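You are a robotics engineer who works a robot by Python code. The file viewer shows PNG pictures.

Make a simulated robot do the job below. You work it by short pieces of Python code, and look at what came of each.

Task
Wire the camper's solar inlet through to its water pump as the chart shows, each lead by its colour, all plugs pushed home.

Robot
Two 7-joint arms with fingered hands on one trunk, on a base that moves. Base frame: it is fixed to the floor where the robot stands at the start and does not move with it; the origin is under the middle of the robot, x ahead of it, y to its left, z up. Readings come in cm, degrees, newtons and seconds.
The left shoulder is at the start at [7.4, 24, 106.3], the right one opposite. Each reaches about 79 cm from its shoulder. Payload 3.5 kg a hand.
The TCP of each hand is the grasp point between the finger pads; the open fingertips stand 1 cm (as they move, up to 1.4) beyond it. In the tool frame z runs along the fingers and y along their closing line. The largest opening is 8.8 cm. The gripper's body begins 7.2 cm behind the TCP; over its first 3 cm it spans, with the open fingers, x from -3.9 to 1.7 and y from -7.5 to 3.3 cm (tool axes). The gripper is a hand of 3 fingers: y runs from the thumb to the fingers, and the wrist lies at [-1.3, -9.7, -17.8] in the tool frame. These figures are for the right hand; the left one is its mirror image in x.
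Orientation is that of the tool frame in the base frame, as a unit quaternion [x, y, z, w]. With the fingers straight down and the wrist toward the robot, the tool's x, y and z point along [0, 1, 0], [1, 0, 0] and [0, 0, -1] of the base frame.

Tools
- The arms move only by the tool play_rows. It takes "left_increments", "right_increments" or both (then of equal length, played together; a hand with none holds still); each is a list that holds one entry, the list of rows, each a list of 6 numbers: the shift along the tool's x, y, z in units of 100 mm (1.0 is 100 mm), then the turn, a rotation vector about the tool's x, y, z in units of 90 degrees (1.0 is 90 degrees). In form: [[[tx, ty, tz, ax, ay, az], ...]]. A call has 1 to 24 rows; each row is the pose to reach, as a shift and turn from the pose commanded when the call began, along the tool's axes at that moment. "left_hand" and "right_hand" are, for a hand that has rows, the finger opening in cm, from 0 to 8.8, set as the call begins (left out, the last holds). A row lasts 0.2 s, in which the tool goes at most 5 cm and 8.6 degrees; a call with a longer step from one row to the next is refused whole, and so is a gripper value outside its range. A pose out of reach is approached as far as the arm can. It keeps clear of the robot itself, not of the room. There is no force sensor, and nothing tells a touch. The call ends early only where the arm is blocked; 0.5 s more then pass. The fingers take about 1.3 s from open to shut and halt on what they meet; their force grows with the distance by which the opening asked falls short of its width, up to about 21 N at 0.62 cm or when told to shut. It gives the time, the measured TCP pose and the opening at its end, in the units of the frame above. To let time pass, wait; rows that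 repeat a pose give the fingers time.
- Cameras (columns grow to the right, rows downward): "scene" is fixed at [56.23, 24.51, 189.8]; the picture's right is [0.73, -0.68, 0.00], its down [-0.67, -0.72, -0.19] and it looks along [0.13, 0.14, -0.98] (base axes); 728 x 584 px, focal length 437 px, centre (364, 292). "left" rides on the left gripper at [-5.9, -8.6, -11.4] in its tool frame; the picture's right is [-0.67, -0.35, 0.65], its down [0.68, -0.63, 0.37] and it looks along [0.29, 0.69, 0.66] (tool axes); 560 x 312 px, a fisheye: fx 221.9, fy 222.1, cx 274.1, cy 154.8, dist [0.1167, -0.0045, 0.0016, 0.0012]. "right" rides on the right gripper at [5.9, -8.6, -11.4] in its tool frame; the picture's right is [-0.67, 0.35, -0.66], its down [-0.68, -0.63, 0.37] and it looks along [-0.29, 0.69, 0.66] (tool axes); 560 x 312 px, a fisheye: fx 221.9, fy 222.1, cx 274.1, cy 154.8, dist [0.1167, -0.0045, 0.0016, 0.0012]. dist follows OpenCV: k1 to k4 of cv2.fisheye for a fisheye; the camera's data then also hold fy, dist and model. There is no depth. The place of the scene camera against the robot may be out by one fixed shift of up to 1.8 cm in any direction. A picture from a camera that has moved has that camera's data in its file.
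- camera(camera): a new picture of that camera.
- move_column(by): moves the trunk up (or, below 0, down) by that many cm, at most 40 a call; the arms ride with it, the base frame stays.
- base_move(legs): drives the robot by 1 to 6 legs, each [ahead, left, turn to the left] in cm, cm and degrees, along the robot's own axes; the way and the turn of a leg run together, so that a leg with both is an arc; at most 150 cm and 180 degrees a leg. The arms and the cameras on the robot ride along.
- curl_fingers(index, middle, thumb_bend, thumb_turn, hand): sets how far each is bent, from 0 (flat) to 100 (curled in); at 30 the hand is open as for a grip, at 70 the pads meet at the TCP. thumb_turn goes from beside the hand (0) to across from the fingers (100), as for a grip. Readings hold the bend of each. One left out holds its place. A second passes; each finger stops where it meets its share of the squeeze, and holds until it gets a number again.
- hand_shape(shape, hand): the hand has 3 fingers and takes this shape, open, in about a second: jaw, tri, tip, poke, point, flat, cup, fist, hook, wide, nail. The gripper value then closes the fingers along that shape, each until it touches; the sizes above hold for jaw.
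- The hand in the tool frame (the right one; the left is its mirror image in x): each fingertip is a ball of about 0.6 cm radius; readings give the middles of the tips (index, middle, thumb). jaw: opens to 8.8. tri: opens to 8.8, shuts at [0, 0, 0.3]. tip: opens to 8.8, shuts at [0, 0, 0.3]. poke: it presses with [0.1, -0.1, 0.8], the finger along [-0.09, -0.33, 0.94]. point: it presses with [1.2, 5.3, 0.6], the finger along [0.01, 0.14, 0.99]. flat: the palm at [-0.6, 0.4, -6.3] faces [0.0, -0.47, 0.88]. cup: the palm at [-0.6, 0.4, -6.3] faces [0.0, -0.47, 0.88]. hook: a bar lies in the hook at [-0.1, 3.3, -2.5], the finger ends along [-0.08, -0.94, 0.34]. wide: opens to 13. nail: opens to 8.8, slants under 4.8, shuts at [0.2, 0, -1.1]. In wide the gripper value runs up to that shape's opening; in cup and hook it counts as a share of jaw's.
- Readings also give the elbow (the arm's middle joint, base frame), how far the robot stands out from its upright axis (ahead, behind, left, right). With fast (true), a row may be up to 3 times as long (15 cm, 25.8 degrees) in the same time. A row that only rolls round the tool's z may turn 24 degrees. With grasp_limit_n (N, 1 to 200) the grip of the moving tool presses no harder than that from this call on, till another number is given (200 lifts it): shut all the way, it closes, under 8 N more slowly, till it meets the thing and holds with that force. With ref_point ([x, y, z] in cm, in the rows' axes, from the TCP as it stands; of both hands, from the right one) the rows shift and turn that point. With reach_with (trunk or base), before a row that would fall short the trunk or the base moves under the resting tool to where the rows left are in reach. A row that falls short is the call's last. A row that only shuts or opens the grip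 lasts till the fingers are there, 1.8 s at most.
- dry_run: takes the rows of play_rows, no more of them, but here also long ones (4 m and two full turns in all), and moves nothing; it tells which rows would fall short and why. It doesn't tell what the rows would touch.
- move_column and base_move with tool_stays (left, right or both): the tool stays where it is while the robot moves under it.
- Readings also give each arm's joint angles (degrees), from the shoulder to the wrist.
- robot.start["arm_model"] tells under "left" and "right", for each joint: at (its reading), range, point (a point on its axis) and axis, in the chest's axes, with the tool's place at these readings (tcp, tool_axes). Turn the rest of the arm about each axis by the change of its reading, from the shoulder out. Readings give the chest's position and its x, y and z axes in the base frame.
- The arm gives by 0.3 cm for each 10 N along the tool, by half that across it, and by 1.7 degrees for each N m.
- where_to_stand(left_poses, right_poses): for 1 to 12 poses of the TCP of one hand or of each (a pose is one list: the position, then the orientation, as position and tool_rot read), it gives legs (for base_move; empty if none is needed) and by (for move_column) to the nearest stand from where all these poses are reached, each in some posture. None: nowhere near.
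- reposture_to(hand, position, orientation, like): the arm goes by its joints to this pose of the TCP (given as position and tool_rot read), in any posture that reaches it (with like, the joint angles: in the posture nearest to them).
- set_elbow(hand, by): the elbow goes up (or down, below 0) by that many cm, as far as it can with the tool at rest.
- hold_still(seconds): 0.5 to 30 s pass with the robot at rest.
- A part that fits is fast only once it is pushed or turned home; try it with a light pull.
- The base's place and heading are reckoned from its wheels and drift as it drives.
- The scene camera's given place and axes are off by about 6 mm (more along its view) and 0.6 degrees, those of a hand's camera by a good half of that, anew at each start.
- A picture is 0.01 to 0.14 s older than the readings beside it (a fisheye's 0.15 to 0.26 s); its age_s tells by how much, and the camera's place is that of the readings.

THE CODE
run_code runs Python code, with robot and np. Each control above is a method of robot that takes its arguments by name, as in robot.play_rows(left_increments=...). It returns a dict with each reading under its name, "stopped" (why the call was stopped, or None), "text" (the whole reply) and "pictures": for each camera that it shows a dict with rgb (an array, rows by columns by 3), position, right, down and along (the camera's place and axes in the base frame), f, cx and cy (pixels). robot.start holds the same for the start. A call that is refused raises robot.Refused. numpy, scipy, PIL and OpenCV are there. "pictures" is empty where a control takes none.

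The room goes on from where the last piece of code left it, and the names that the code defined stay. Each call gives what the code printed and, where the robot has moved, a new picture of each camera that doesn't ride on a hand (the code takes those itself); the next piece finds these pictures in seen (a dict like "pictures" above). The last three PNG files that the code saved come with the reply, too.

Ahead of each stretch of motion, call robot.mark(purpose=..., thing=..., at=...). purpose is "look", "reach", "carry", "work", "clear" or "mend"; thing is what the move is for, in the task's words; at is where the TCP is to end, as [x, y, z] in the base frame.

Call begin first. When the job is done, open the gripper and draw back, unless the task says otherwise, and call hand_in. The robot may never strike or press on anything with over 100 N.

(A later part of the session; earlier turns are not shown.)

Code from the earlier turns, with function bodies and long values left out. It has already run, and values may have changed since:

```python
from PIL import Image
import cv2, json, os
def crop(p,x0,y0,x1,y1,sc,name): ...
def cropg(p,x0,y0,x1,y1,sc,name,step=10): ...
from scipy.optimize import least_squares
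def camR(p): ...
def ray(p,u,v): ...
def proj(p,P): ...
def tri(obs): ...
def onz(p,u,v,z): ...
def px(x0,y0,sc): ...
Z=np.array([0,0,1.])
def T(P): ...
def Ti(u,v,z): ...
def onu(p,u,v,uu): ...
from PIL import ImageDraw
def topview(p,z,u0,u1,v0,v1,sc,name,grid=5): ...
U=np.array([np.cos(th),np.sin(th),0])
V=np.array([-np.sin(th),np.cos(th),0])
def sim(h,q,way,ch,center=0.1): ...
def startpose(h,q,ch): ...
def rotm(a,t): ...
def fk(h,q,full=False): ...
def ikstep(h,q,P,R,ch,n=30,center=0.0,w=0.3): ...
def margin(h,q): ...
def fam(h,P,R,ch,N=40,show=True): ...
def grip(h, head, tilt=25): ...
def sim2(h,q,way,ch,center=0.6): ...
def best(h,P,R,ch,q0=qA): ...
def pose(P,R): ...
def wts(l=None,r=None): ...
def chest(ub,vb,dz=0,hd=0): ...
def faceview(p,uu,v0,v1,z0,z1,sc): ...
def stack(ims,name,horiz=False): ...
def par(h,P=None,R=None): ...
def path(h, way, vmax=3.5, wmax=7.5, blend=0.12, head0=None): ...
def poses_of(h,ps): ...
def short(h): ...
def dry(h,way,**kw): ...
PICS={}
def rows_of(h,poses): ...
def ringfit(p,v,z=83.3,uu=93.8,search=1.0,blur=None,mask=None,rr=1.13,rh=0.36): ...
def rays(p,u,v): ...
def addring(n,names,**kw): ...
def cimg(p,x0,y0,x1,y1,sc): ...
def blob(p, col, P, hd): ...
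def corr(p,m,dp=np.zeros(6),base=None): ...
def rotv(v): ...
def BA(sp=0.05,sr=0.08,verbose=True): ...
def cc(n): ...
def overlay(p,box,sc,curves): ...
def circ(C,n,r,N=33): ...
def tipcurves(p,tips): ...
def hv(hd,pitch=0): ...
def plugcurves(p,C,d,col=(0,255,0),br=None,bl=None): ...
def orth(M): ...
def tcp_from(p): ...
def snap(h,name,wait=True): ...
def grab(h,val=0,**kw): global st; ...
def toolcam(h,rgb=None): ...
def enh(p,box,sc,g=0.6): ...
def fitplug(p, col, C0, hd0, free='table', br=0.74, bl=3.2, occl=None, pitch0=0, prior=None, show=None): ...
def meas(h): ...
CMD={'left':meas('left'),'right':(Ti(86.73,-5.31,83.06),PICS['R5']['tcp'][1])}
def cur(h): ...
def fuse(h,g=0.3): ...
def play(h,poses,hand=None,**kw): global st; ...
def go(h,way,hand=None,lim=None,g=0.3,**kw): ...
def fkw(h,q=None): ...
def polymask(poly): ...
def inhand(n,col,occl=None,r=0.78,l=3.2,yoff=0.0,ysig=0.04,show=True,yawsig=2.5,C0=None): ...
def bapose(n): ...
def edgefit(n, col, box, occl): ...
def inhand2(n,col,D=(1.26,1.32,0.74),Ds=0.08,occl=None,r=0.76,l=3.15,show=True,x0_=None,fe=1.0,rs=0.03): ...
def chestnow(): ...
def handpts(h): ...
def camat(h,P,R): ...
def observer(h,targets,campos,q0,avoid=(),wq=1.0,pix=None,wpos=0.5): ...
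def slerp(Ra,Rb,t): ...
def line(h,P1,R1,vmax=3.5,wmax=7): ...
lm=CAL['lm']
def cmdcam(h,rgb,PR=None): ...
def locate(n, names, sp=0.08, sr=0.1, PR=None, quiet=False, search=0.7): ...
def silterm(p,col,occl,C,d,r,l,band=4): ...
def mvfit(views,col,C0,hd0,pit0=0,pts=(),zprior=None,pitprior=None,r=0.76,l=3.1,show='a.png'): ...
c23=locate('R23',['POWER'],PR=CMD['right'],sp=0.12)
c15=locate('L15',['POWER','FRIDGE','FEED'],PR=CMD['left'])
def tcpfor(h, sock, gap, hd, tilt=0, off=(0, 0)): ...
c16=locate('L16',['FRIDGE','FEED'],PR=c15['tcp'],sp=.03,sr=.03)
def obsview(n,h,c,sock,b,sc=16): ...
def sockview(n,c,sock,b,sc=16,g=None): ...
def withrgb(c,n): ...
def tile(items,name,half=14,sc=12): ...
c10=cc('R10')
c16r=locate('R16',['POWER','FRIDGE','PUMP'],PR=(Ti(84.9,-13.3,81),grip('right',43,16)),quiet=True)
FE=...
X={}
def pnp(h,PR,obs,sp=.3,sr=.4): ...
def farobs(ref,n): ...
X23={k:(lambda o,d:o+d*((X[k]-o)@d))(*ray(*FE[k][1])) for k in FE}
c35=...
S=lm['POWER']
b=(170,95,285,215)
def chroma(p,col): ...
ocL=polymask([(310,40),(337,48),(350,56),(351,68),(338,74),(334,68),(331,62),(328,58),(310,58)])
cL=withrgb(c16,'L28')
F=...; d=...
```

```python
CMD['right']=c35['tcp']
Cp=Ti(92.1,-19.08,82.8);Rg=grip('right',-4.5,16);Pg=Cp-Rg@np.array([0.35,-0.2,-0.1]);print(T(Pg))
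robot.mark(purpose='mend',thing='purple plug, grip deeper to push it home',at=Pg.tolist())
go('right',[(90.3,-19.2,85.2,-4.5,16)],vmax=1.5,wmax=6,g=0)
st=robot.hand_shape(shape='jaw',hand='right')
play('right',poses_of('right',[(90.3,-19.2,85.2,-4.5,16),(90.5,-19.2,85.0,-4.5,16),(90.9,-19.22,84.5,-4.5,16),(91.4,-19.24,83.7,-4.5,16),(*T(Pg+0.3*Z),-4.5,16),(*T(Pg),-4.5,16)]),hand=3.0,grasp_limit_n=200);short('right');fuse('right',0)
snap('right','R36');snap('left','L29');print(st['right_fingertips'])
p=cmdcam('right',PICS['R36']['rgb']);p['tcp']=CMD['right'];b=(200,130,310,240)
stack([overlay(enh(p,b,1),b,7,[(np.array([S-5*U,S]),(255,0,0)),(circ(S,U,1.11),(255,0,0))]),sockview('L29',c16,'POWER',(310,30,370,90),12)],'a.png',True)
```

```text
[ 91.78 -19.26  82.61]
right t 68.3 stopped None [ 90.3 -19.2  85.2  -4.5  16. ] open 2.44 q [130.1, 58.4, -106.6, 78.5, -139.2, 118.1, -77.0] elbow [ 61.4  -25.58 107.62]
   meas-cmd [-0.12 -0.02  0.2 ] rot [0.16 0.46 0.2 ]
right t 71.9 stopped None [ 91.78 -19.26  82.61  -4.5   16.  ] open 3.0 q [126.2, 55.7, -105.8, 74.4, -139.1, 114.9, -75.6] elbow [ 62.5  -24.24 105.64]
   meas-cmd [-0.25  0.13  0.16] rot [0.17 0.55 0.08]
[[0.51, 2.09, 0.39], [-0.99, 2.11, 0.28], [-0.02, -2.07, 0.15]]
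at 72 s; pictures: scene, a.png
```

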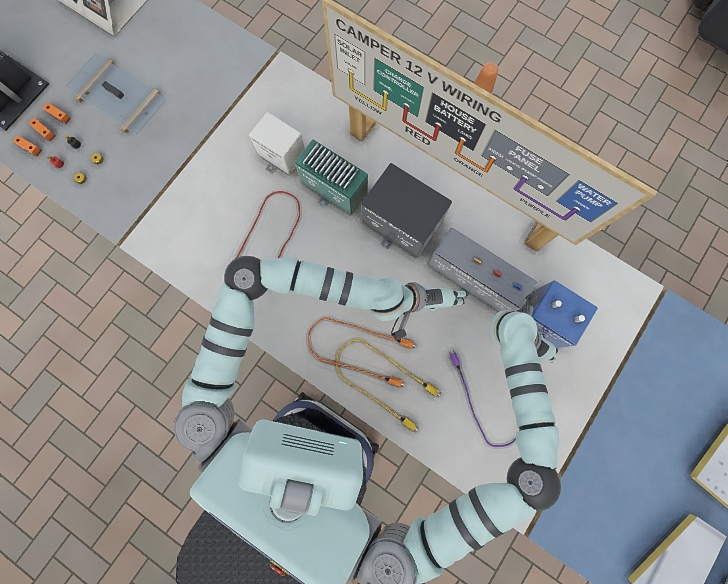

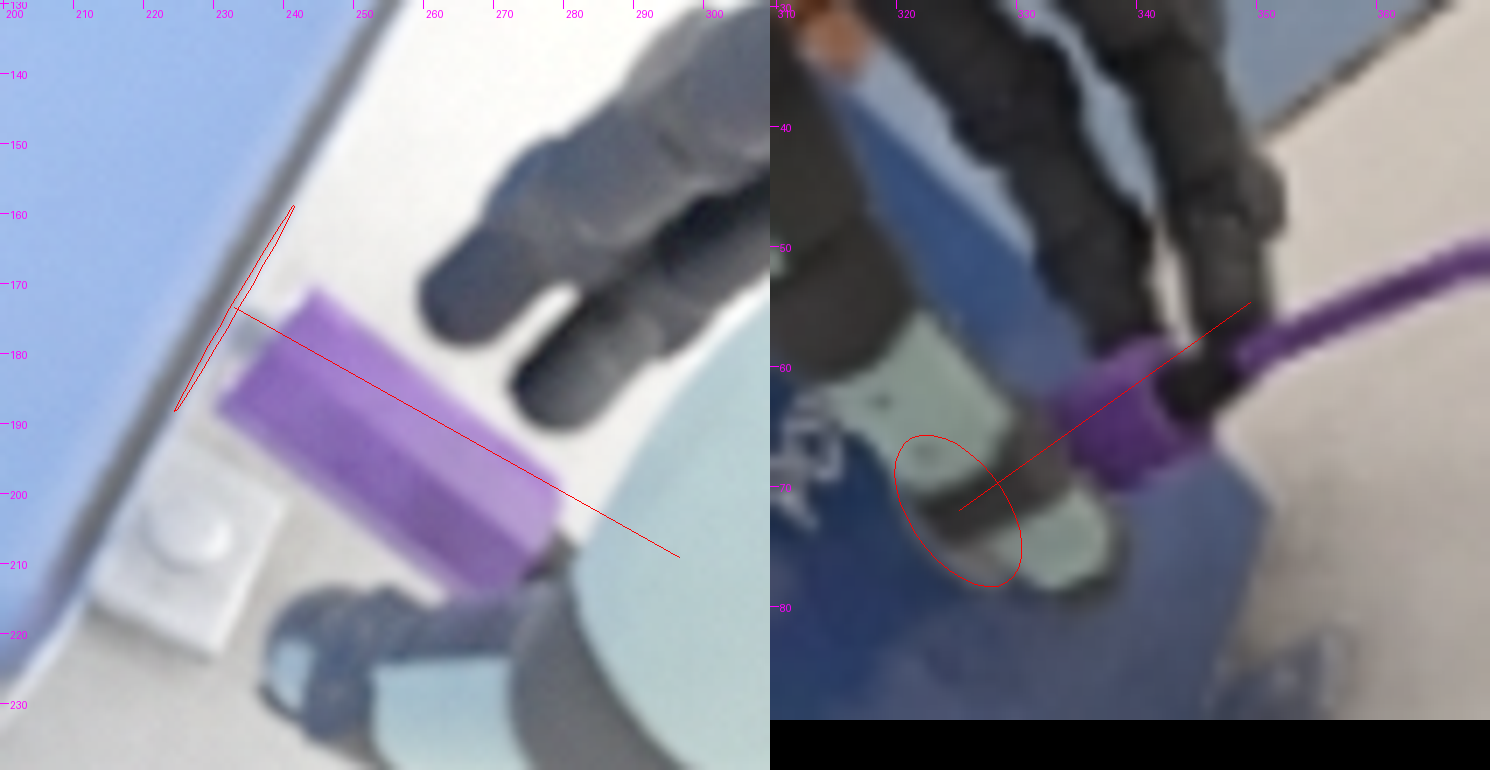

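```python
for k in X23: print(k,proj(p,X23[k]))
tile([('R36',proj(p,X23['screw'])+[2,6]),('R36',proj(p,X23['top']))],'b.png',18,12)
```

```text
screw [229.21 206.6 ]
br1 [232.53 224.61]
top [290.77  74.74]
at 72 s; pictures: b.png
```

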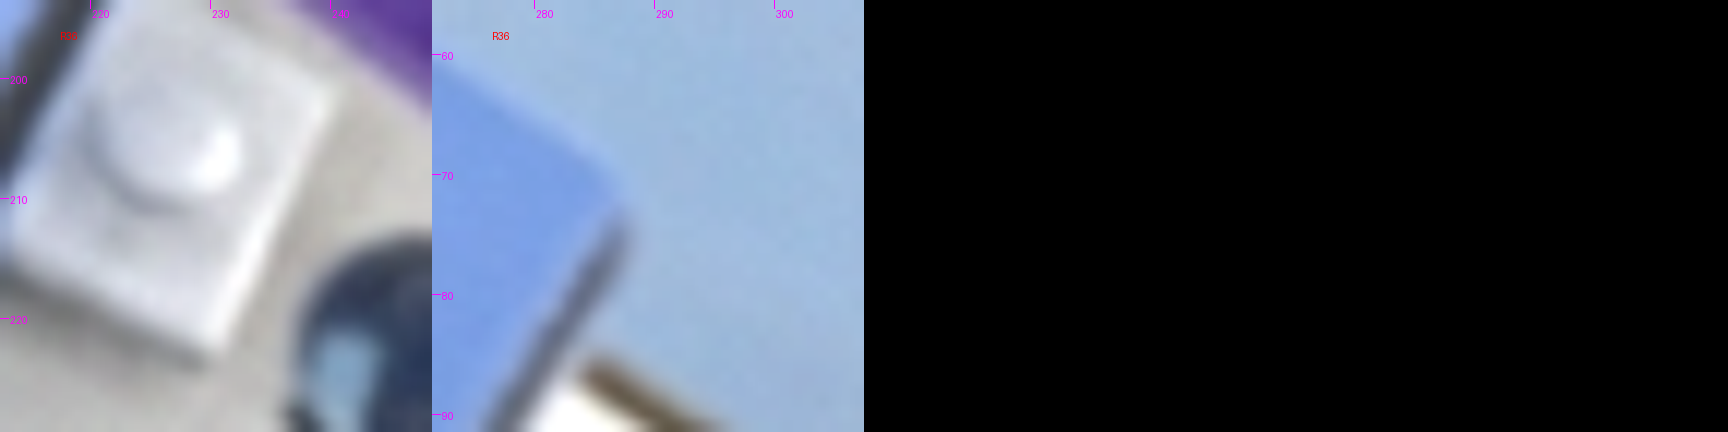

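```python
c36=pnp('right',CMD['right'],[(X23['screw'],np.array([226.7,205.3]),.3),(X23['br1'],np.array([230.4,223.3]),.5),(X23['top'],np.array([287.5,74.0]),1.0)]+farobs(c10,'R36'));c36['rgb']=PICS['R36']['rgb']
oc36=polymask([(236,240),(236,216),(245,212),(262,215),(275,213),(282,205),(300,205),(300,240)])
oc29=polymask([(310,50),(326,55),(333,63),(336,70),(340,74),(338,82),(310,82)])|polymask([(341,58),(352,55),(352,62),(345,66),(341,63)])
c29=locate('L29',['FRIDGE','FEED'],PR=c15['tcp'],sp=.03,sr=.03)
F,d=mvfit([(c36,oc36),(c29,oc29),(cL,ocL)],'purple',Cp,-5,8,l=3.05,r=.75)
print('axis at face',T(F+d*((S-F)@U)/(d@U)),'socket',T(S));P,R=c36['tcp'];print('tool',R.T@(F-1.52*d-P),R.T@d)
```

```text
shift [-0.23  0.08  0.09] rot [-0.54 -0.24  0.07] res [ 0.56  0.16 -0.48 -0.04 -0.49 -0.31  0.48  0.34  1.07  0.7   0.26  0.41  0.7   0.36  1.1   1.54  2.54 -0.27 -5.88 -1.64  0.38  0.22  1.2   0.28
  1.54  0.99  1.26  0.98  2.45 -0.9   1.54  1.01 -9.87 -4.27]
L29 shift [-0.01 -0.    0.01] rot [-0.01 -0.    0.  ] res [-0.04 -0.09  0.02  0.05]
C [ 92.08 -18.92  83.01] hd,pitch [-9.07  1.95] r,l [0.73 3.09] front [ 93.61 -19.16  83.06] tip [ 94.52 -19.3   83.09]
axis at face [ 94.28 -19.27  83.08] socket [ 94.28 -19.37  83.07]
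tool [ 0.6  -0.29 -0.15] [0.97 0.08 0.25]
at 72 s; pictures: none, as the robot has not moved
```

```python
CMD['right']=c36['tcp'];Cp=F-1.52*d;Rg=grip('right',-8,15);Pg=Cp-Rg@np.array([0.4,-0.18,-0.15])
play('right',line('right',Pg,Rg));grab('right',0,grasp_limit_n=12)
snap('right','R37');snap('left','L30')
p=cmdcam('right',PICS['R37']['rgb']);p['tcp']=CMD['right'];b=(200,130,310,240)
stack([overlay(enh(p,b,1),b,7,[(np.array([S-5*U,S]),(255,0,0)),(circ(S,U,1.11),(255,0,0))]),sockview('L30',c16,'POWER',(310,30,370,90),12)],'a.png',True)
tile([('R37',proj(p,X23['screw'])+[2,6]),('R37',proj(p,X23['top']))],'b.png',18,12)
```

```text
right t 74.3 stopped None [ 91.74 -19.05  82.76  -8.    15.  ] open 1.08 q [126.1, 53.1, -106.3, 69.3, -137.4, 117.1, -77.0] elbow [ 62.98 -23.51 105.76]
[[0.56, 1.09, 0.34], [-0.88, 0.92, 0.32], [0.02, -1.1, 0.19]]
at 74 s; pictures: scene, a.png, b.png
```

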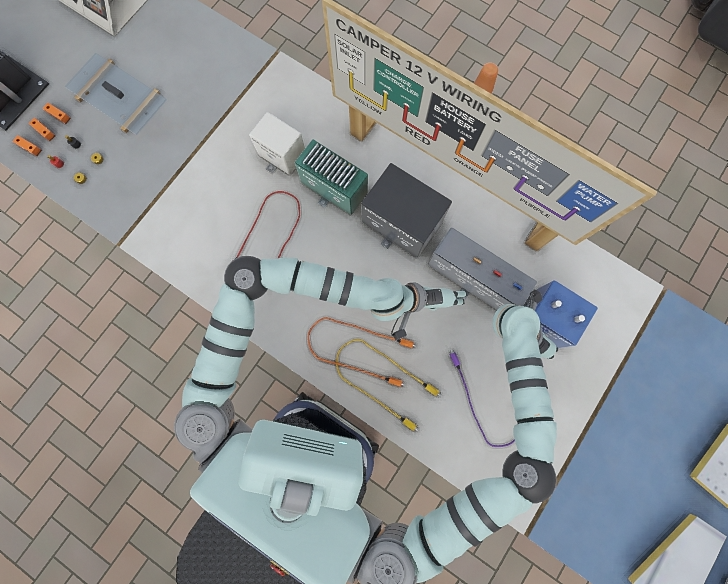

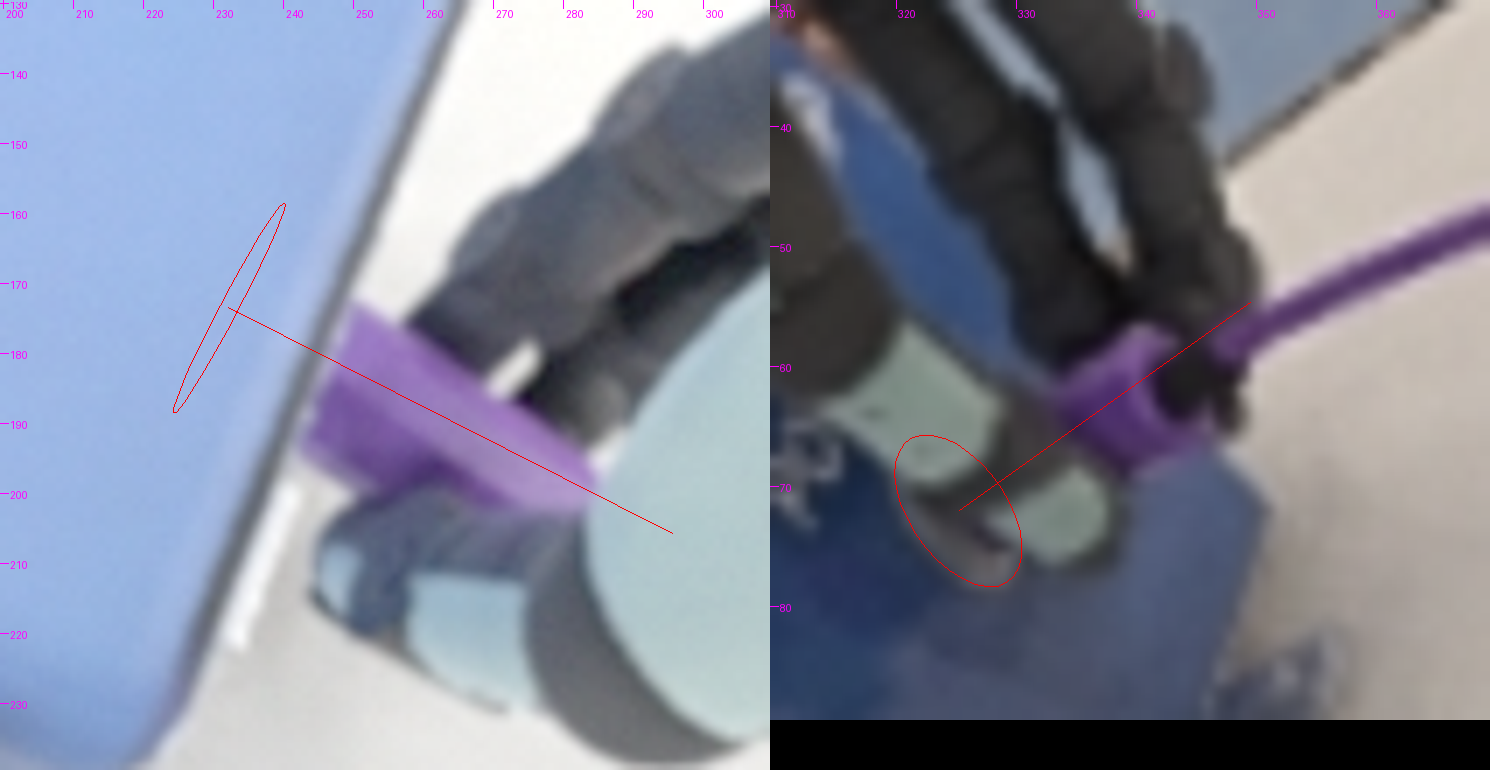

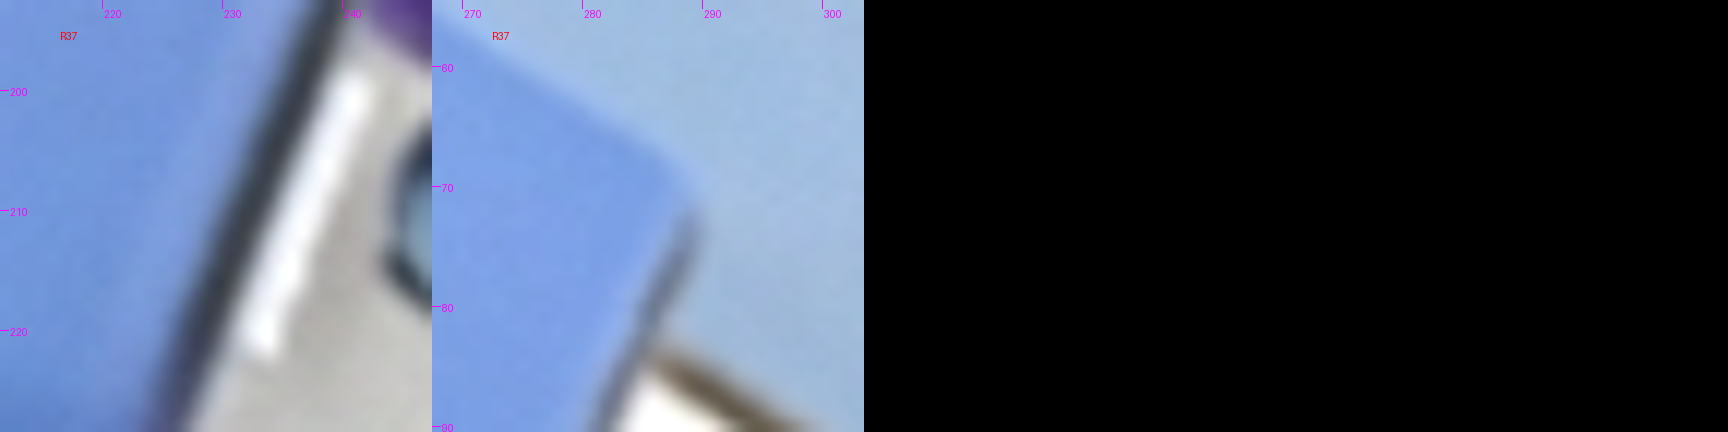

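```python
P0,R0_=CMD['right'];Ms=R0_.T@(S-P0)
def about(hd,tilt,push=0,dv=0,dz=0):
    Rg=grip('right',hd,tilt);return S-Rg@Ms+push*U+dv*V+dz*Z,Rg
play('right',[about(-6.5,14.7),about(-4,14.1),about(-1.5,13.6),about(0,13.3),about(0.5,13.2)]);short('right');print(st['right_fingertips'])
snap('right','R38');snap('left','L31')
p=cmdcam('right',PICS['R38']['rgb']);p['tcp']=CMD['right'];b=(200,130,310,240)
stack([overlay(enh(p,b,1),b,7,[(np.array([S-5*U,S]),(255,0,0)),(circ(S,U,1.11),(255,0,0))]),sockview('L31',c16,'POWER',(310,30,370,90),12,0.7)],'a.png',True)
```

```text
right t 75.7 stopped None [ 91.71 -19.43  82.84   0.5   13.2 ] open 1.02 q [126.2, 56.1, -105.8, 72.8, -137.4, 112.4, -81.7] elbow [ 62.19 -24.67 105.77]
[[0.38, 1.05, 0.3], [-0.88, 0.92, 0.32], [-0.08, -1.05, 0.22]]
at 76 s; pictures: scene, a.png
```

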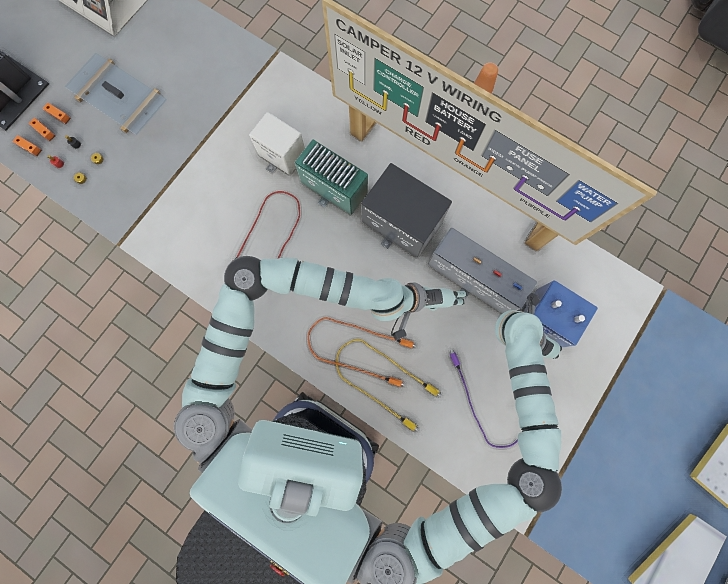

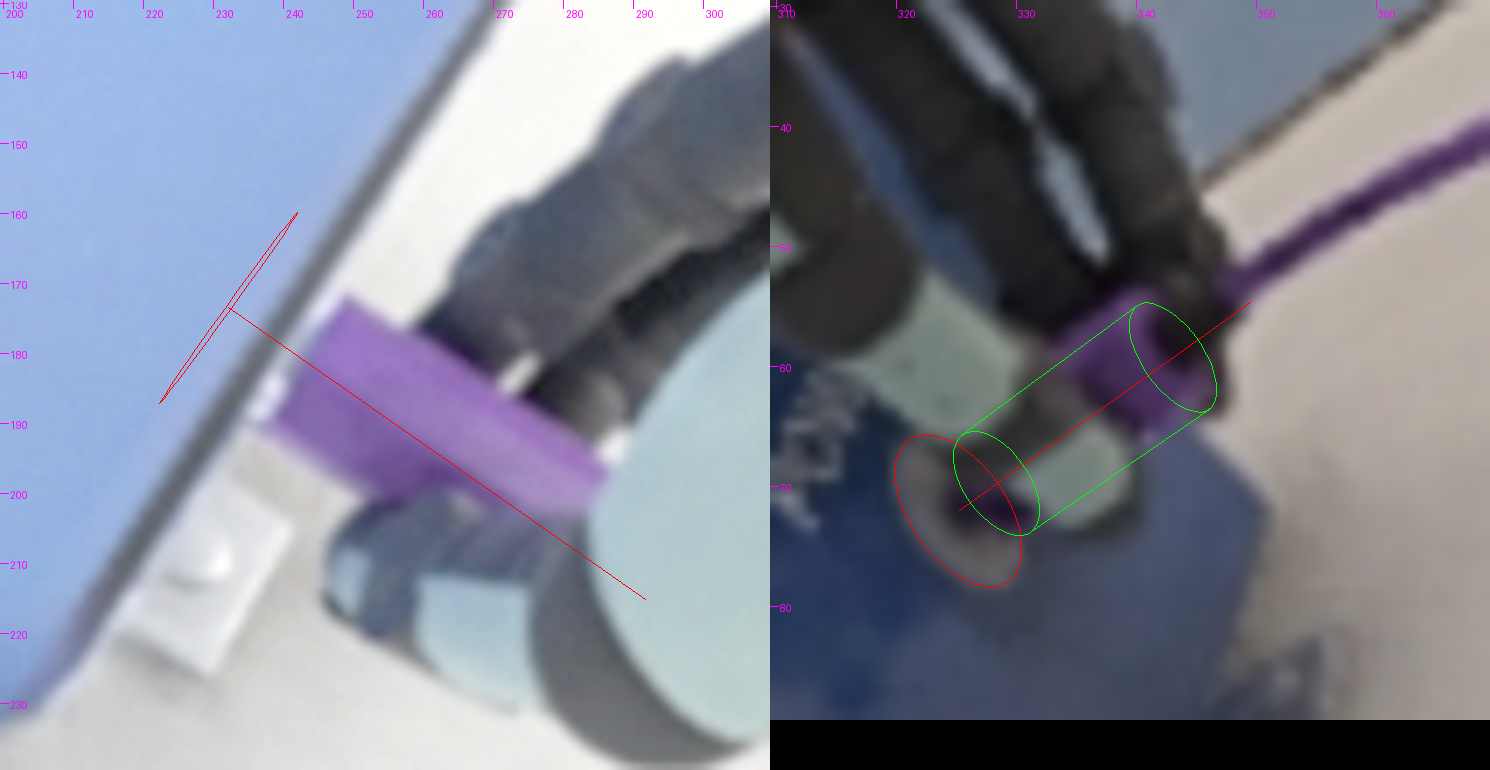

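```python
tile([('R38',proj(p,X23['screw'])+[2,6]),('R38',proj(p,X23['top']))],'b.png',18,12)
def pnp(h,PR,obs,sp=.3,sr=.4):
    P,R=PR;f=lambda x:np.r_[np.concatenate([(proj(camat(h,P+x[:3],rotv(x[3:])@R),Xk)-uv)/s for Xk,uv,s in obs]),x[:3]/sp,x[3:]/sr]
    so=least_squares(f,np.zeros(6),x_scale=.1,loss='soft_l1');x=so.x;print('shift',T(x[:3]),'rot',T(x[3:]),'res',so.fun[:6]);c=camat(h,P+x[:3],rotv(x[3:])@R);c['tcp']=(P+x[:3],rotv(x[3:])@R);return c
```

```text
at 76 s; pictures: b.png
```

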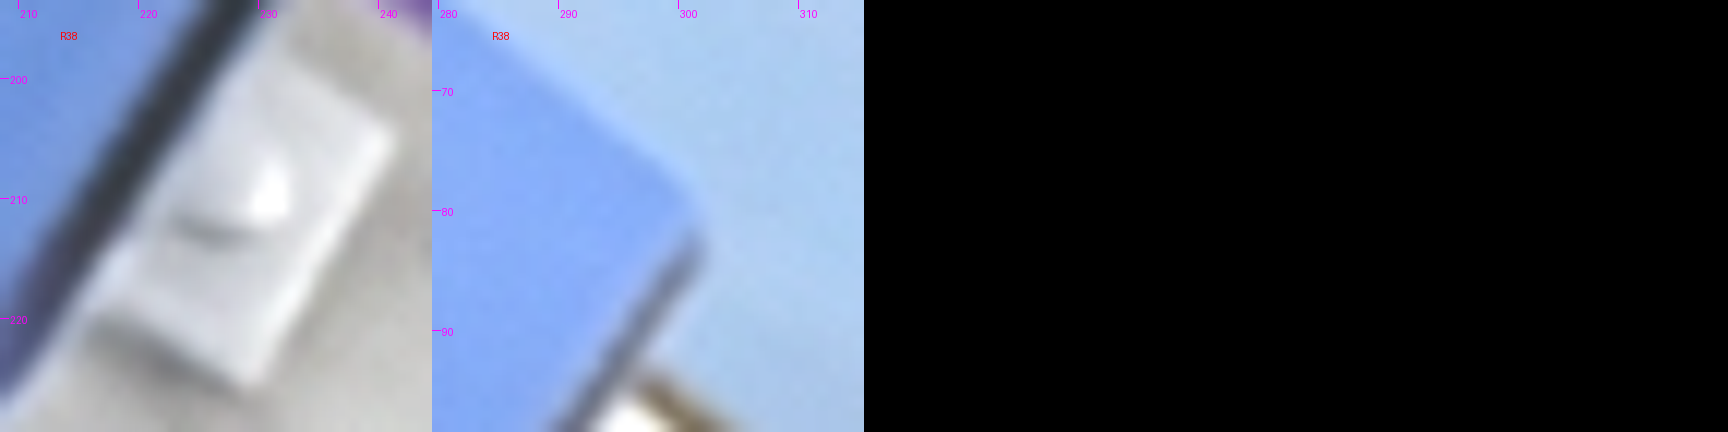

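```python
c38=pnp('right',CMD['right'],[(X23['screw'],np.array([226.8,207.2]),.4),(X23['br1'],np.array([229.3,225.8]),.5),(X23['top'],np.array([302.1,83.0]),1.0)]+farobs(c10,'R38'));c38['rgb']=PICS['R38']['rgb']
oc38=polymask([(244,240),(244,210),(250,202),(262,196),(275,200),(283,200),(288,190),(300,190),(300,240)])
oc31=polymask([(310,50),(326,53),(332,59),(336,63),(341,68),(340,80),(310,82)])|polymask([(342,55),(352,52),(352,60),(345,61),(342,59)])
c31=withrgb(c29,'L31')
F,d=mvfit([(c38,oc38),(c31,oc31)],'purple',S-2.2*U,3,-2,l=3.05,r=.75)
print('axis at face',T(F+d*((S-F)@U)/(d@U)),'socket',T(S));P,R=c38['tcp'];print('tool',R.T@(F-1.52*d-P),R.T@d)
```

```text
shift [ 0.19 -0.03 -0.07] rot [-0.18  0.33 -0.28] res [ 1.22  0.4  -0.93 -0.32 -0.67 -0.34]
C [ 92.02 -19.41  83.24] hd,pitch [ 2.5  -5.36] r,l [0.78 3.08] front [ 93.55 -19.34  83.1 ] tip [ 94.46 -19.3   83.01]
axis at face [ 94.28 -19.31  83.03] socket [ 94.28 -19.37  83.07]
tool [ 0.24 -0.05 -0.43] [ 0.95 -0.04  0.31]
at 76 s; pictures: a.png
```

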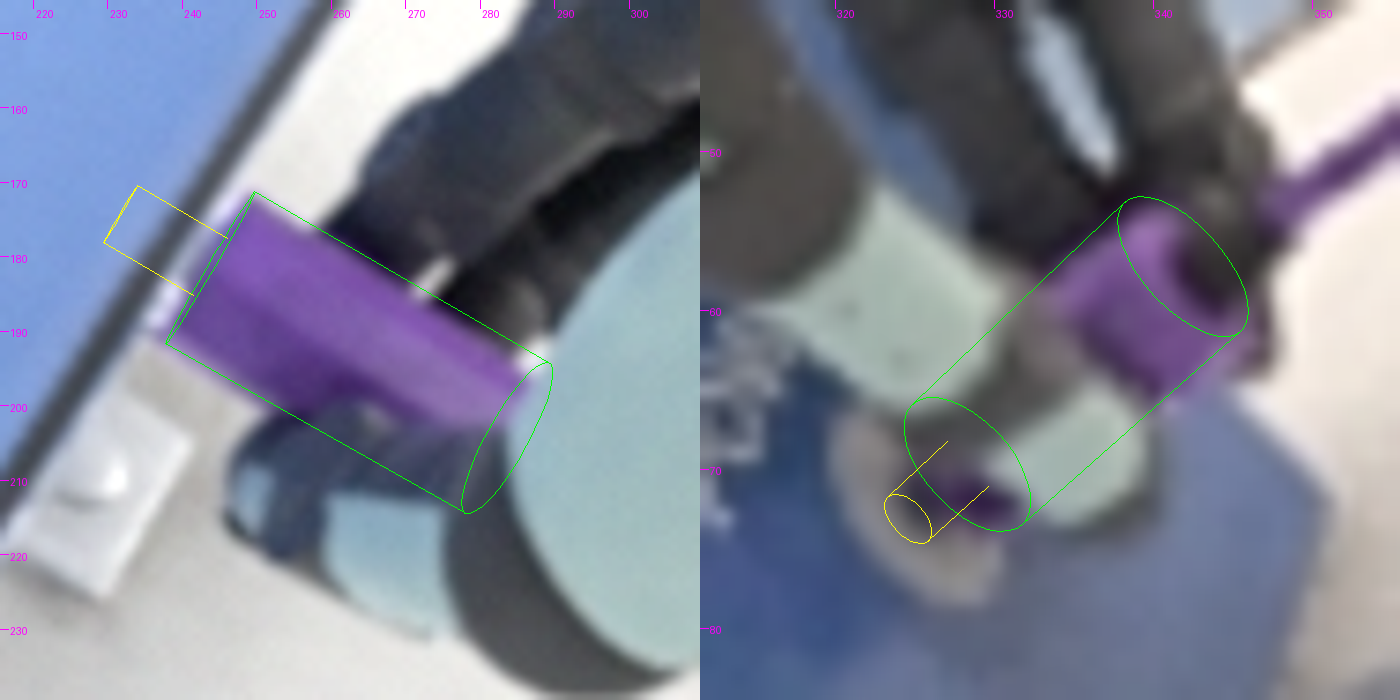

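```python
robot.mark(purpose='work',thing='purple plug, push home in POWER',at=about(-2,9,0.9)[0].tolist())
play('right',[about(-0.8,11),about(-2,9),about(-2,9,0.15),about(-2,9,0.4),about(-2,9,0.65),about(-2,9,0.9)],hand=0,grasp_limit_n=20);short('right');print(st['right_fingertips'],par('right',*fkw('right')))
snap('right','R39');snap('left','L32')
p=cmdcam('right',PICS['R39']['rgb']);p['tcp']=CMD['right'];b=(220,130,330,240)
stack([overlay(enh(p,b,1),b,7,[(np.array([S-5*U,S]),(255,0,0)),(circ(S,U,1.11),(255,0,0))]),sockview('L32',c16,'POWER',(310,30,370,90),12,0.0)],'a.png',True)
```

```text
right t 77.3 stopped None [ 92.6  -19.32  83.03  -2.     9.  ] open 0.82 q [126.2, 51.0, -107.6, 62.6, -134.1, 115.7, -89.0] elbow [ 63.27 -22.35 105.27]
[[0.39, 1.0, 0.33], [-0.88, 0.92, 0.32], [-0.41, -0.89, 0.03]] [ 92.14 -19.36  83.44  -2.49   8.3 ]
at 77 s; pictures: scene, a.png
```

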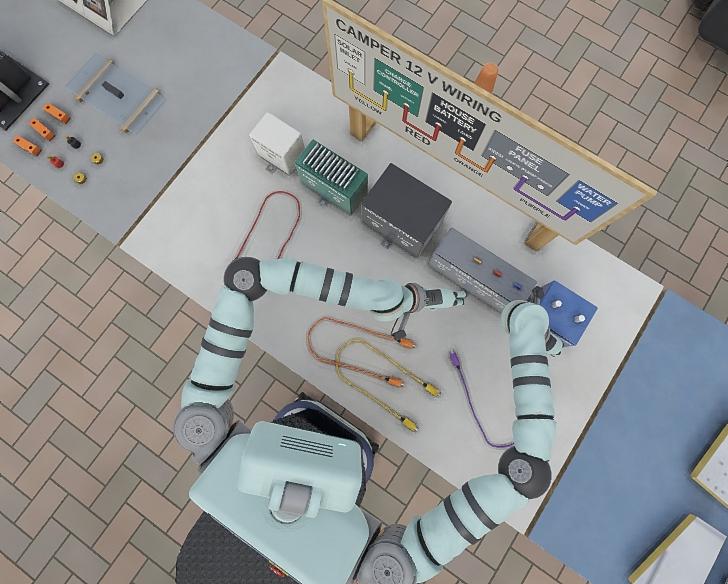

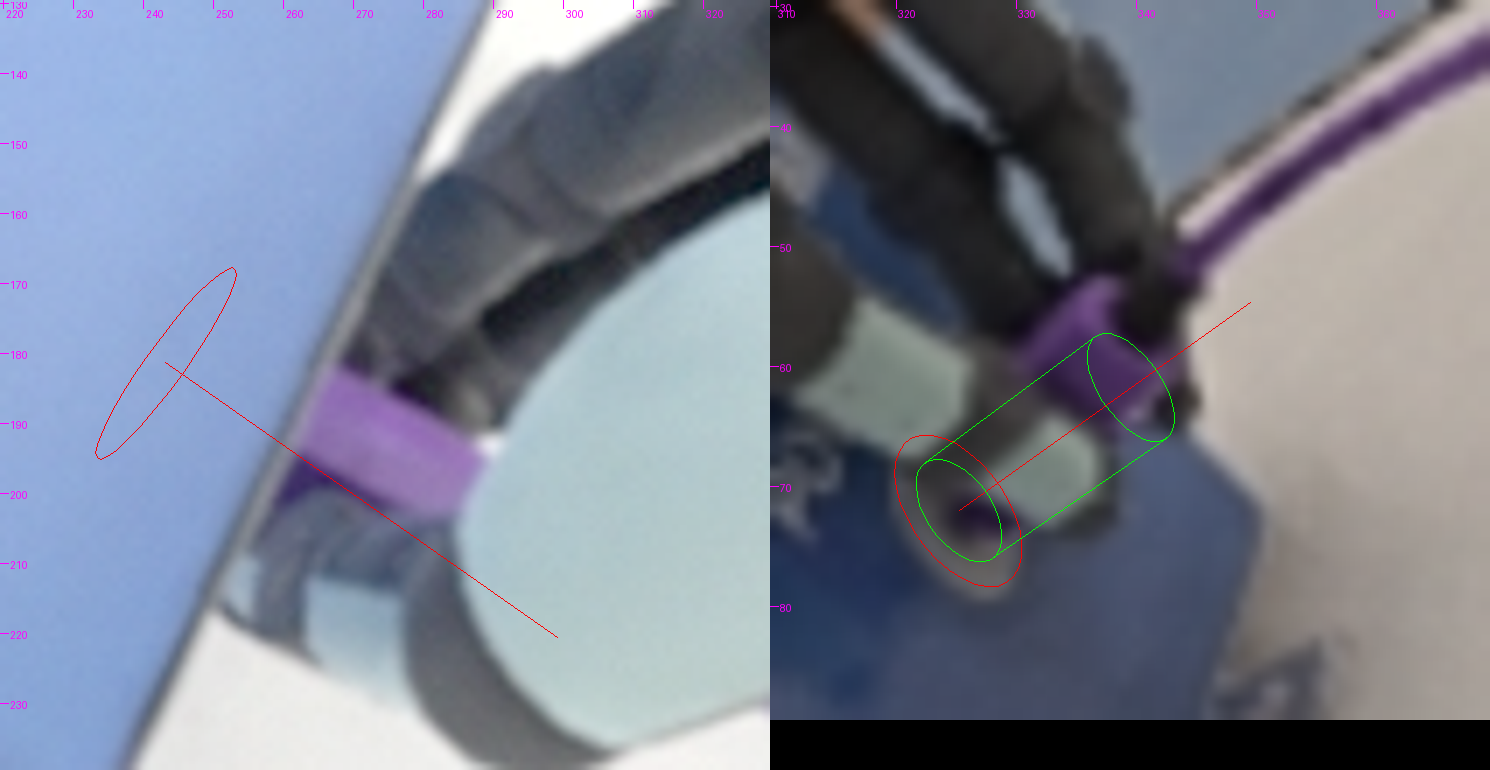

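```python
play('right',[about(-2,8,0.5),about(-2,6,0.1,0,-0.1),about(-2,5,0.0,0,-0.15)],hand=0,grasp_limit_n=10);short('right');print(st['right_fingertips'],par('right',*fkw('right')))
snap('right','R40');snap('left','L33')
c31r=pnp('right',(Ti(89.35,-19.42,81.9),grip('right',-1,0)),[(X23['top'],np.array([304.0,52.0]),.7),(S,np.array([0,0]),1e4),(S,np.array([0,0]),1e4)]+farobs(c23,'R31'),sp=.2);c31r['rgb']=PICS['R31']['rgb']
b=(200,130,310,240)
stack([overlay(enh(c31r,b,1),b,6,[(np.array([S-6*U,S]),(255,0,0))]),sockview('L23',c16,'POWER',(310,30,370,90),11,0.75)],'b.png',True)
p=cmdcam('right',PICS['R40']['rgb']);b=(220,130,330,240)
stack([overlay(enh(p,b,1),b,6,[(np.array([S-5*U,S]),(255,0,0))]),sockview('L33',c16,'POWER',(310,30,370,90),11,0.7)],'a.png',True)
```

```text
right t 78.4 stopped None [ 91.7  -19.32  83.06  -2.     5.  ] open 0.92 q [127.0, 50.5, -109.1, 61.4, -132.5, 118.0, -93.3] elbow [ 63.51 -22.21 105.52]
[[0.52, 0.93, 0.29], [-0.9, 0.91, 0.29], [0.05, -0.99, 0.17]] [ 91.6  -19.51  83.34  -2.26   4.53]
shift [ 0.05 -0.02  0.04] rot [ 0.18 -0.13 -0.02] res [ 0.   -0.07  0.02  0.01  0.02  0.01]
at 78 s; pictures: scene, b.png, a.png
```

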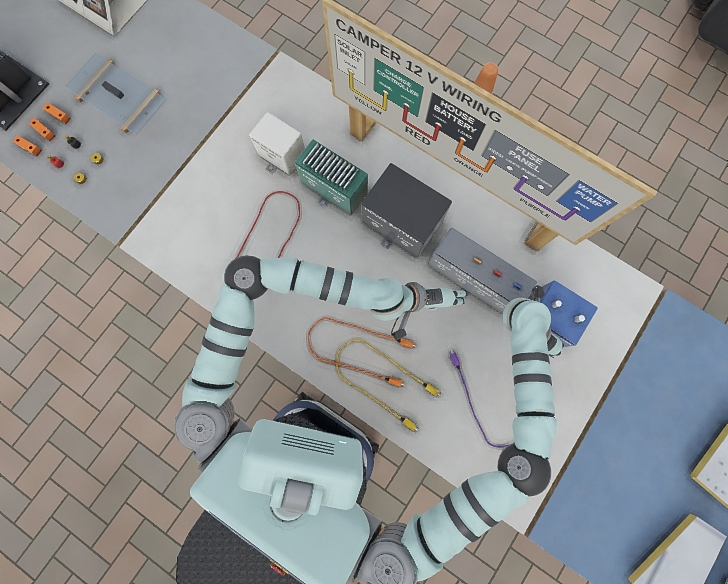

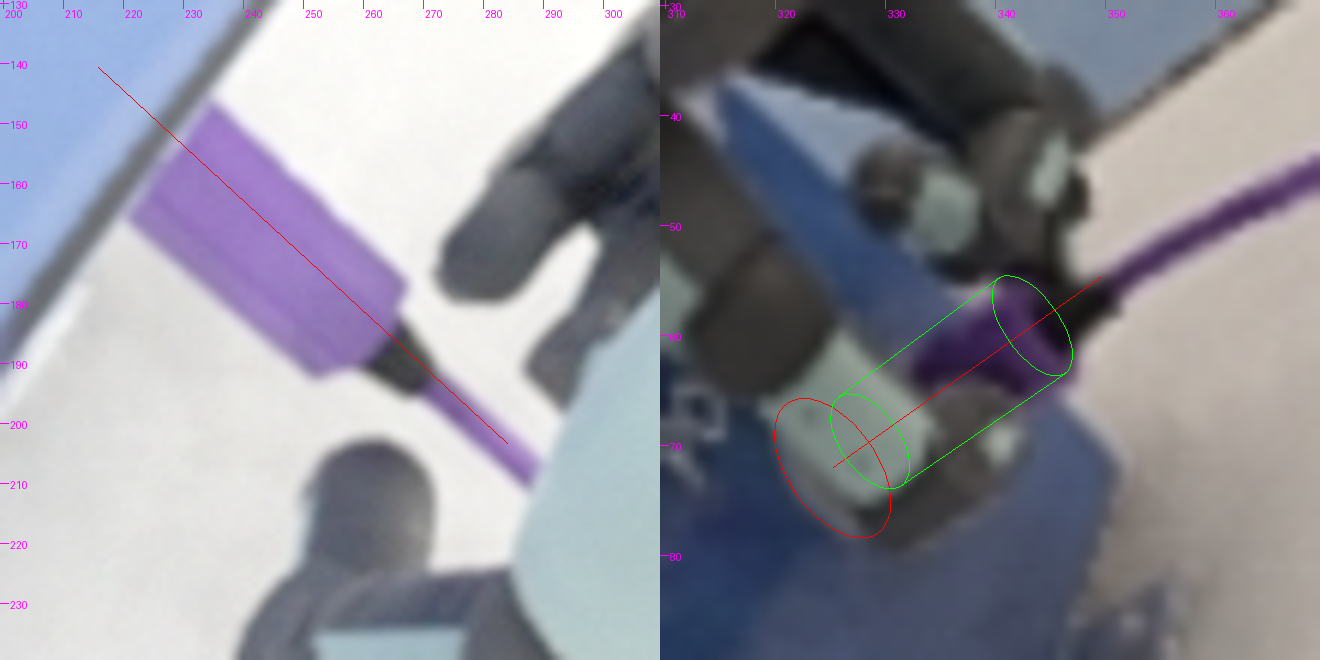

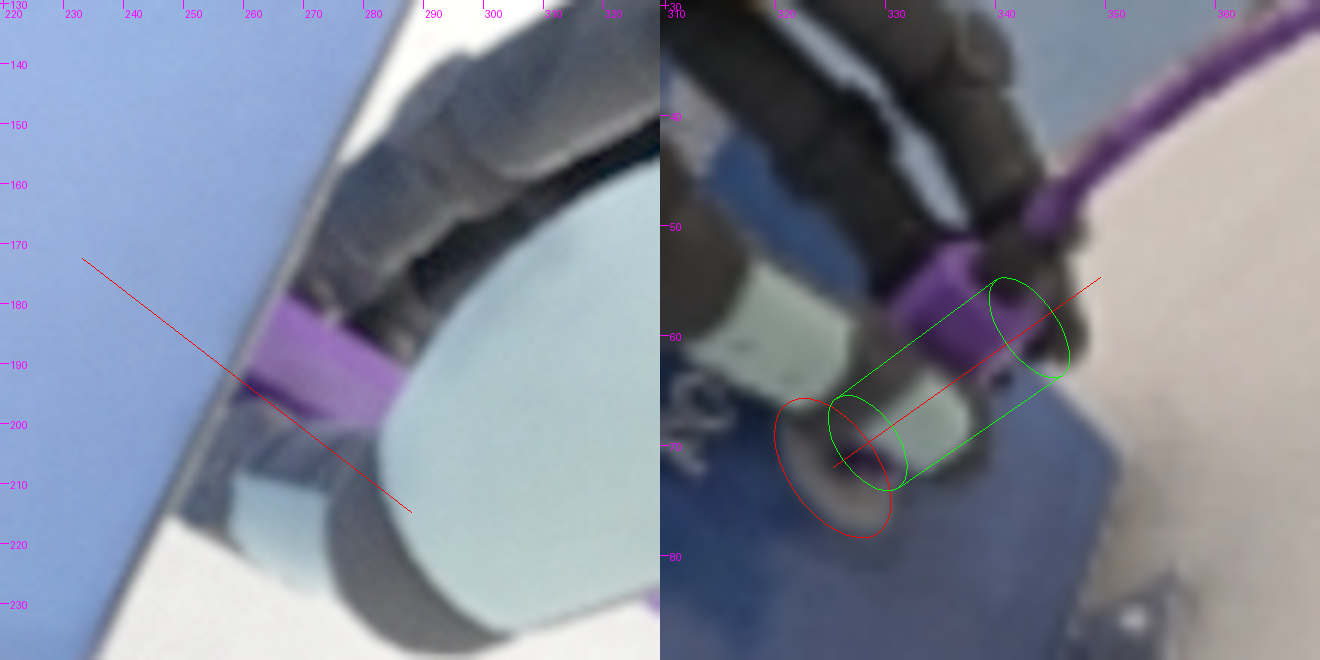

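```python
def rearfit(c,sock,uv,dist=3.78,extra=None):
    # attitude of a plug that pivots in the socket's mouth, from its rear face centre in one view (+ optional second view)
    f=lambda x:np.r_[proj(c,lm[sock]-dist*hv(*x))-uv,extra(x) if extra else []]
    x=least_squares(f,[0,0]).x;return x
print(rearfit(c16,'POWER',np.array([339.8,56.2])))
for dv in (U,V,Z): print(proj(c16,S-3.8*U+dv)-proj(c16,S-3.8*U))
oc40=polymask([(200,130),(286,130),(268,178),(258,194),(264,197),(282,200),(290,188),(310,180),(310,240),(200,240)])
oc33=polymask([(310,50),(326,53),(331,59),(335,62),(340,66),(340,80),(310,82)])|polymask([(339,52),(350,48),(350,56),(343,58),(340,57)])
c40=cmdcam('right',PICS['R40']['rgb'],(CMD['right'][0]+0.2*U,CMD['right'][1]))
F,d=mvfit([(c40,oc40),(withrgb(c29,'L33'),oc33)],'purple',S-2.2*hv(3,-14),3,-14,l=3.05,r=.75,pts=[(c29,0.7,proj(c29,S),0.1),(c40,0.7,proj(c40,S),1.0)])
print('axis at face',T(F+d*((S-F)@U)/(d@U)))
```

```text
[  0.17 -10.09]
[-5.    3.55]
[-1.28  3.86]
[-4.77 -4.81]
C [ 92.13 -19.43  83.55] hd,pitch [ -0.04 -12.81] r,l [0.87 3.07] front [ 93.63 -19.43  83.21] tip [ 94.53 -19.43  83.  ]
axis at face [ 94.28 -19.43  83.06]
at 78 s; pictures: a.png
```

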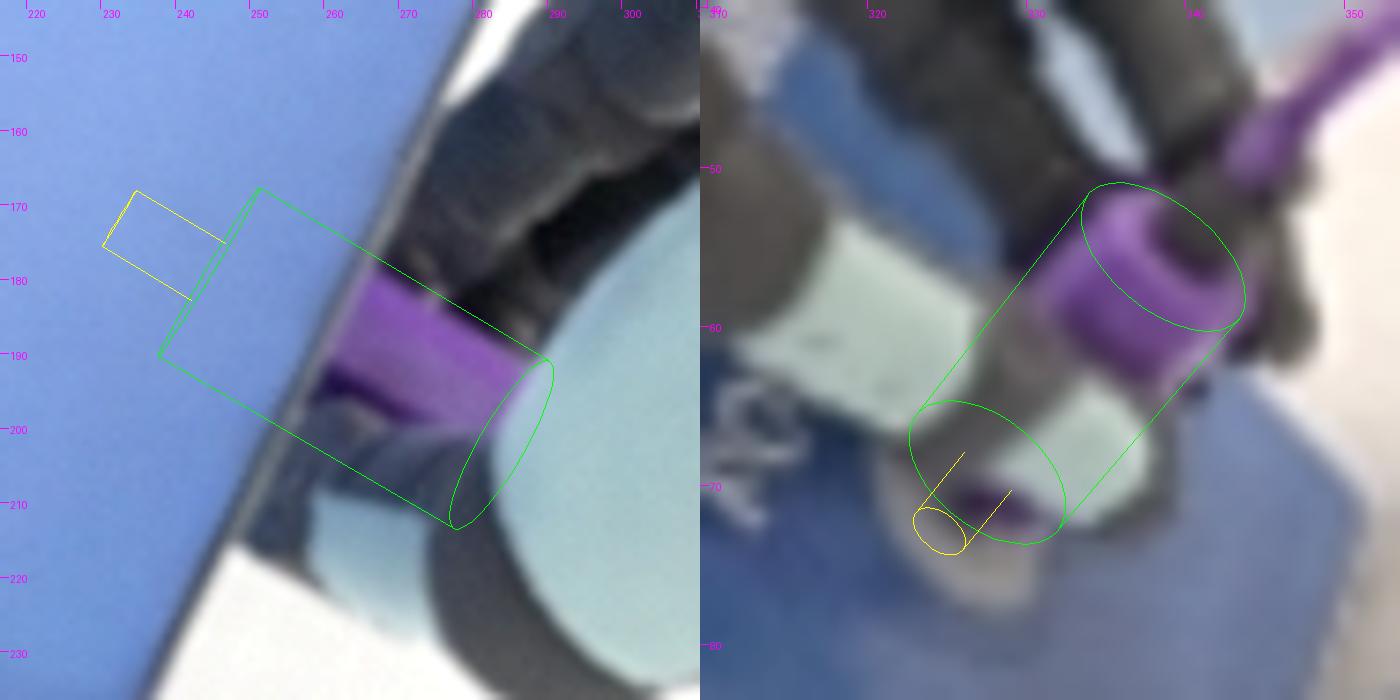

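```python
play('right',[about(-2,5,0,0,-0.3),about(-2,5,0,0,-0.5),about(-2,5,0,0,-0.65)]);short('right');print(st['right_fingertips'],par('right',*fkw('right')))
snap('right','R41');snap('left','L34')
p=cmdcam('right',PICS['R41']['rgb']);b=(220,130,330,240)
stack([overlay(enh(p,b,1),b,6,[(np.array([S-5*U,S]),(255,0,0))]),sockview('L34',c16,'POWER',(310,30,370,90),11,0.7)],'a.png',True)
```

```text
right t 79.4 stopped None [ 91.7  -19.32  82.56  -2.     5.  ] open 0.83 q [126.5, 50.4, -109.0, 61.5, -132.5, 117.7, -92.8] elbow [ 63.52 -21.99 105.55]
[[0.54, 0.91, 0.26], [-0.88, 0.71, 0.22], [0.2, -0.75, 0.22]] [ 91.45 -19.45  82.87  -2.33   4.45]
at 79 s; pictures: scene, a.png
```

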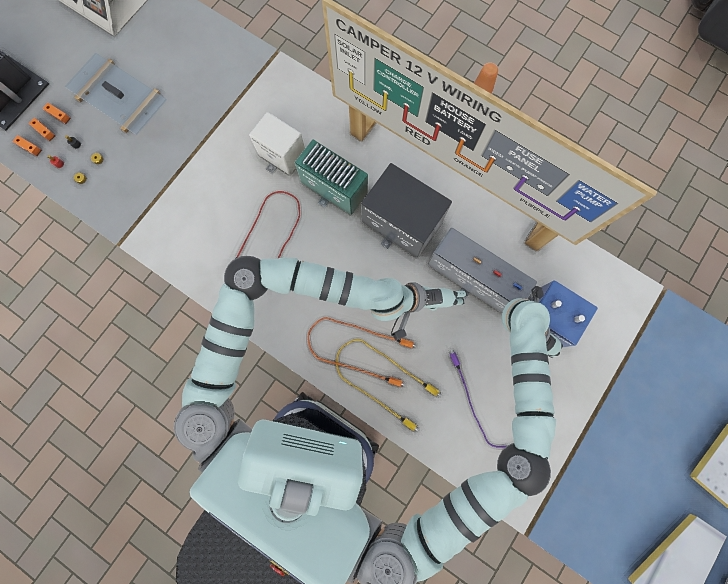

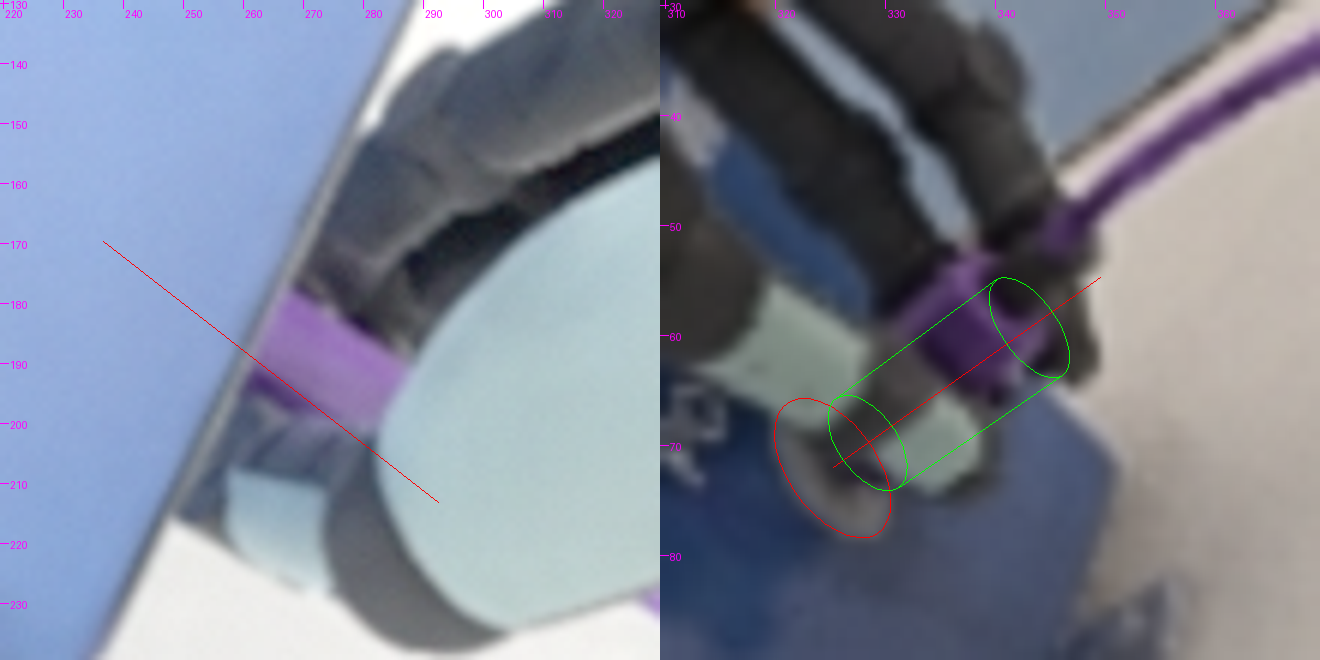

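```python
robot.mark(purpose='mend',thing='purple plug, pinch the boot behind its shoulder',at=Ti(89.6,-19.4,82.5).tolist())
grab('right',3.0)
go('right',[(90.8,-19.35,84.6,-1,4),(89.3,-19.4,86.0,0,4)],vmax=1.6,g=0.3)
st=robot.hand_shape(shape='nail',hand='right')
snap('right','R42');snap('left','L35')
p=cmdcam('right',PICS['R42']['rgb']);b=(150,110,290,250)
stack([overlay(enh(p,b,1),b,5,[(np.array([S-5*U,S]),(255,0,0))]+[(circ(X23[k],Z,.1),(0,255,0)) for k in X23]),sockview('L35',c16,'POWER',(310,30,370,90),11.5,0.7)],'a.png',True)
tile([('R42',proj(p,X23['screw'])+[2,6]),('R42',proj(p,X23['top']))],'b.png',18,12)
```

```text
right t 80.8 stopped None [ 91.7  -19.32  82.56  -2.     5.  ] open 2.98 q [126.5, 50.3, -109.0, 61.3, -132.5, 117.7, -92.8] elbow [ 63.52 -21.99 105.55]
[[0.44, 2.07, 0.38], [-0.89, 2.08, 0.23], [0.01, -2.1, 0.22]]
right t 82.1 stopped None [ 89.3 -19.4  86.    0.    4. ] open 3.02 q [132.4, 55.0, -110.8, 69.2, -132.1, 121.1, -95.2] elbow [ 61.86 -23.67 108.23]
   meas-cmd [ 0.22 -0.01  0.15] rot [ 0.74  0.72 -0.12]
at 83 s; pictures: scene, a.png, b.png
```

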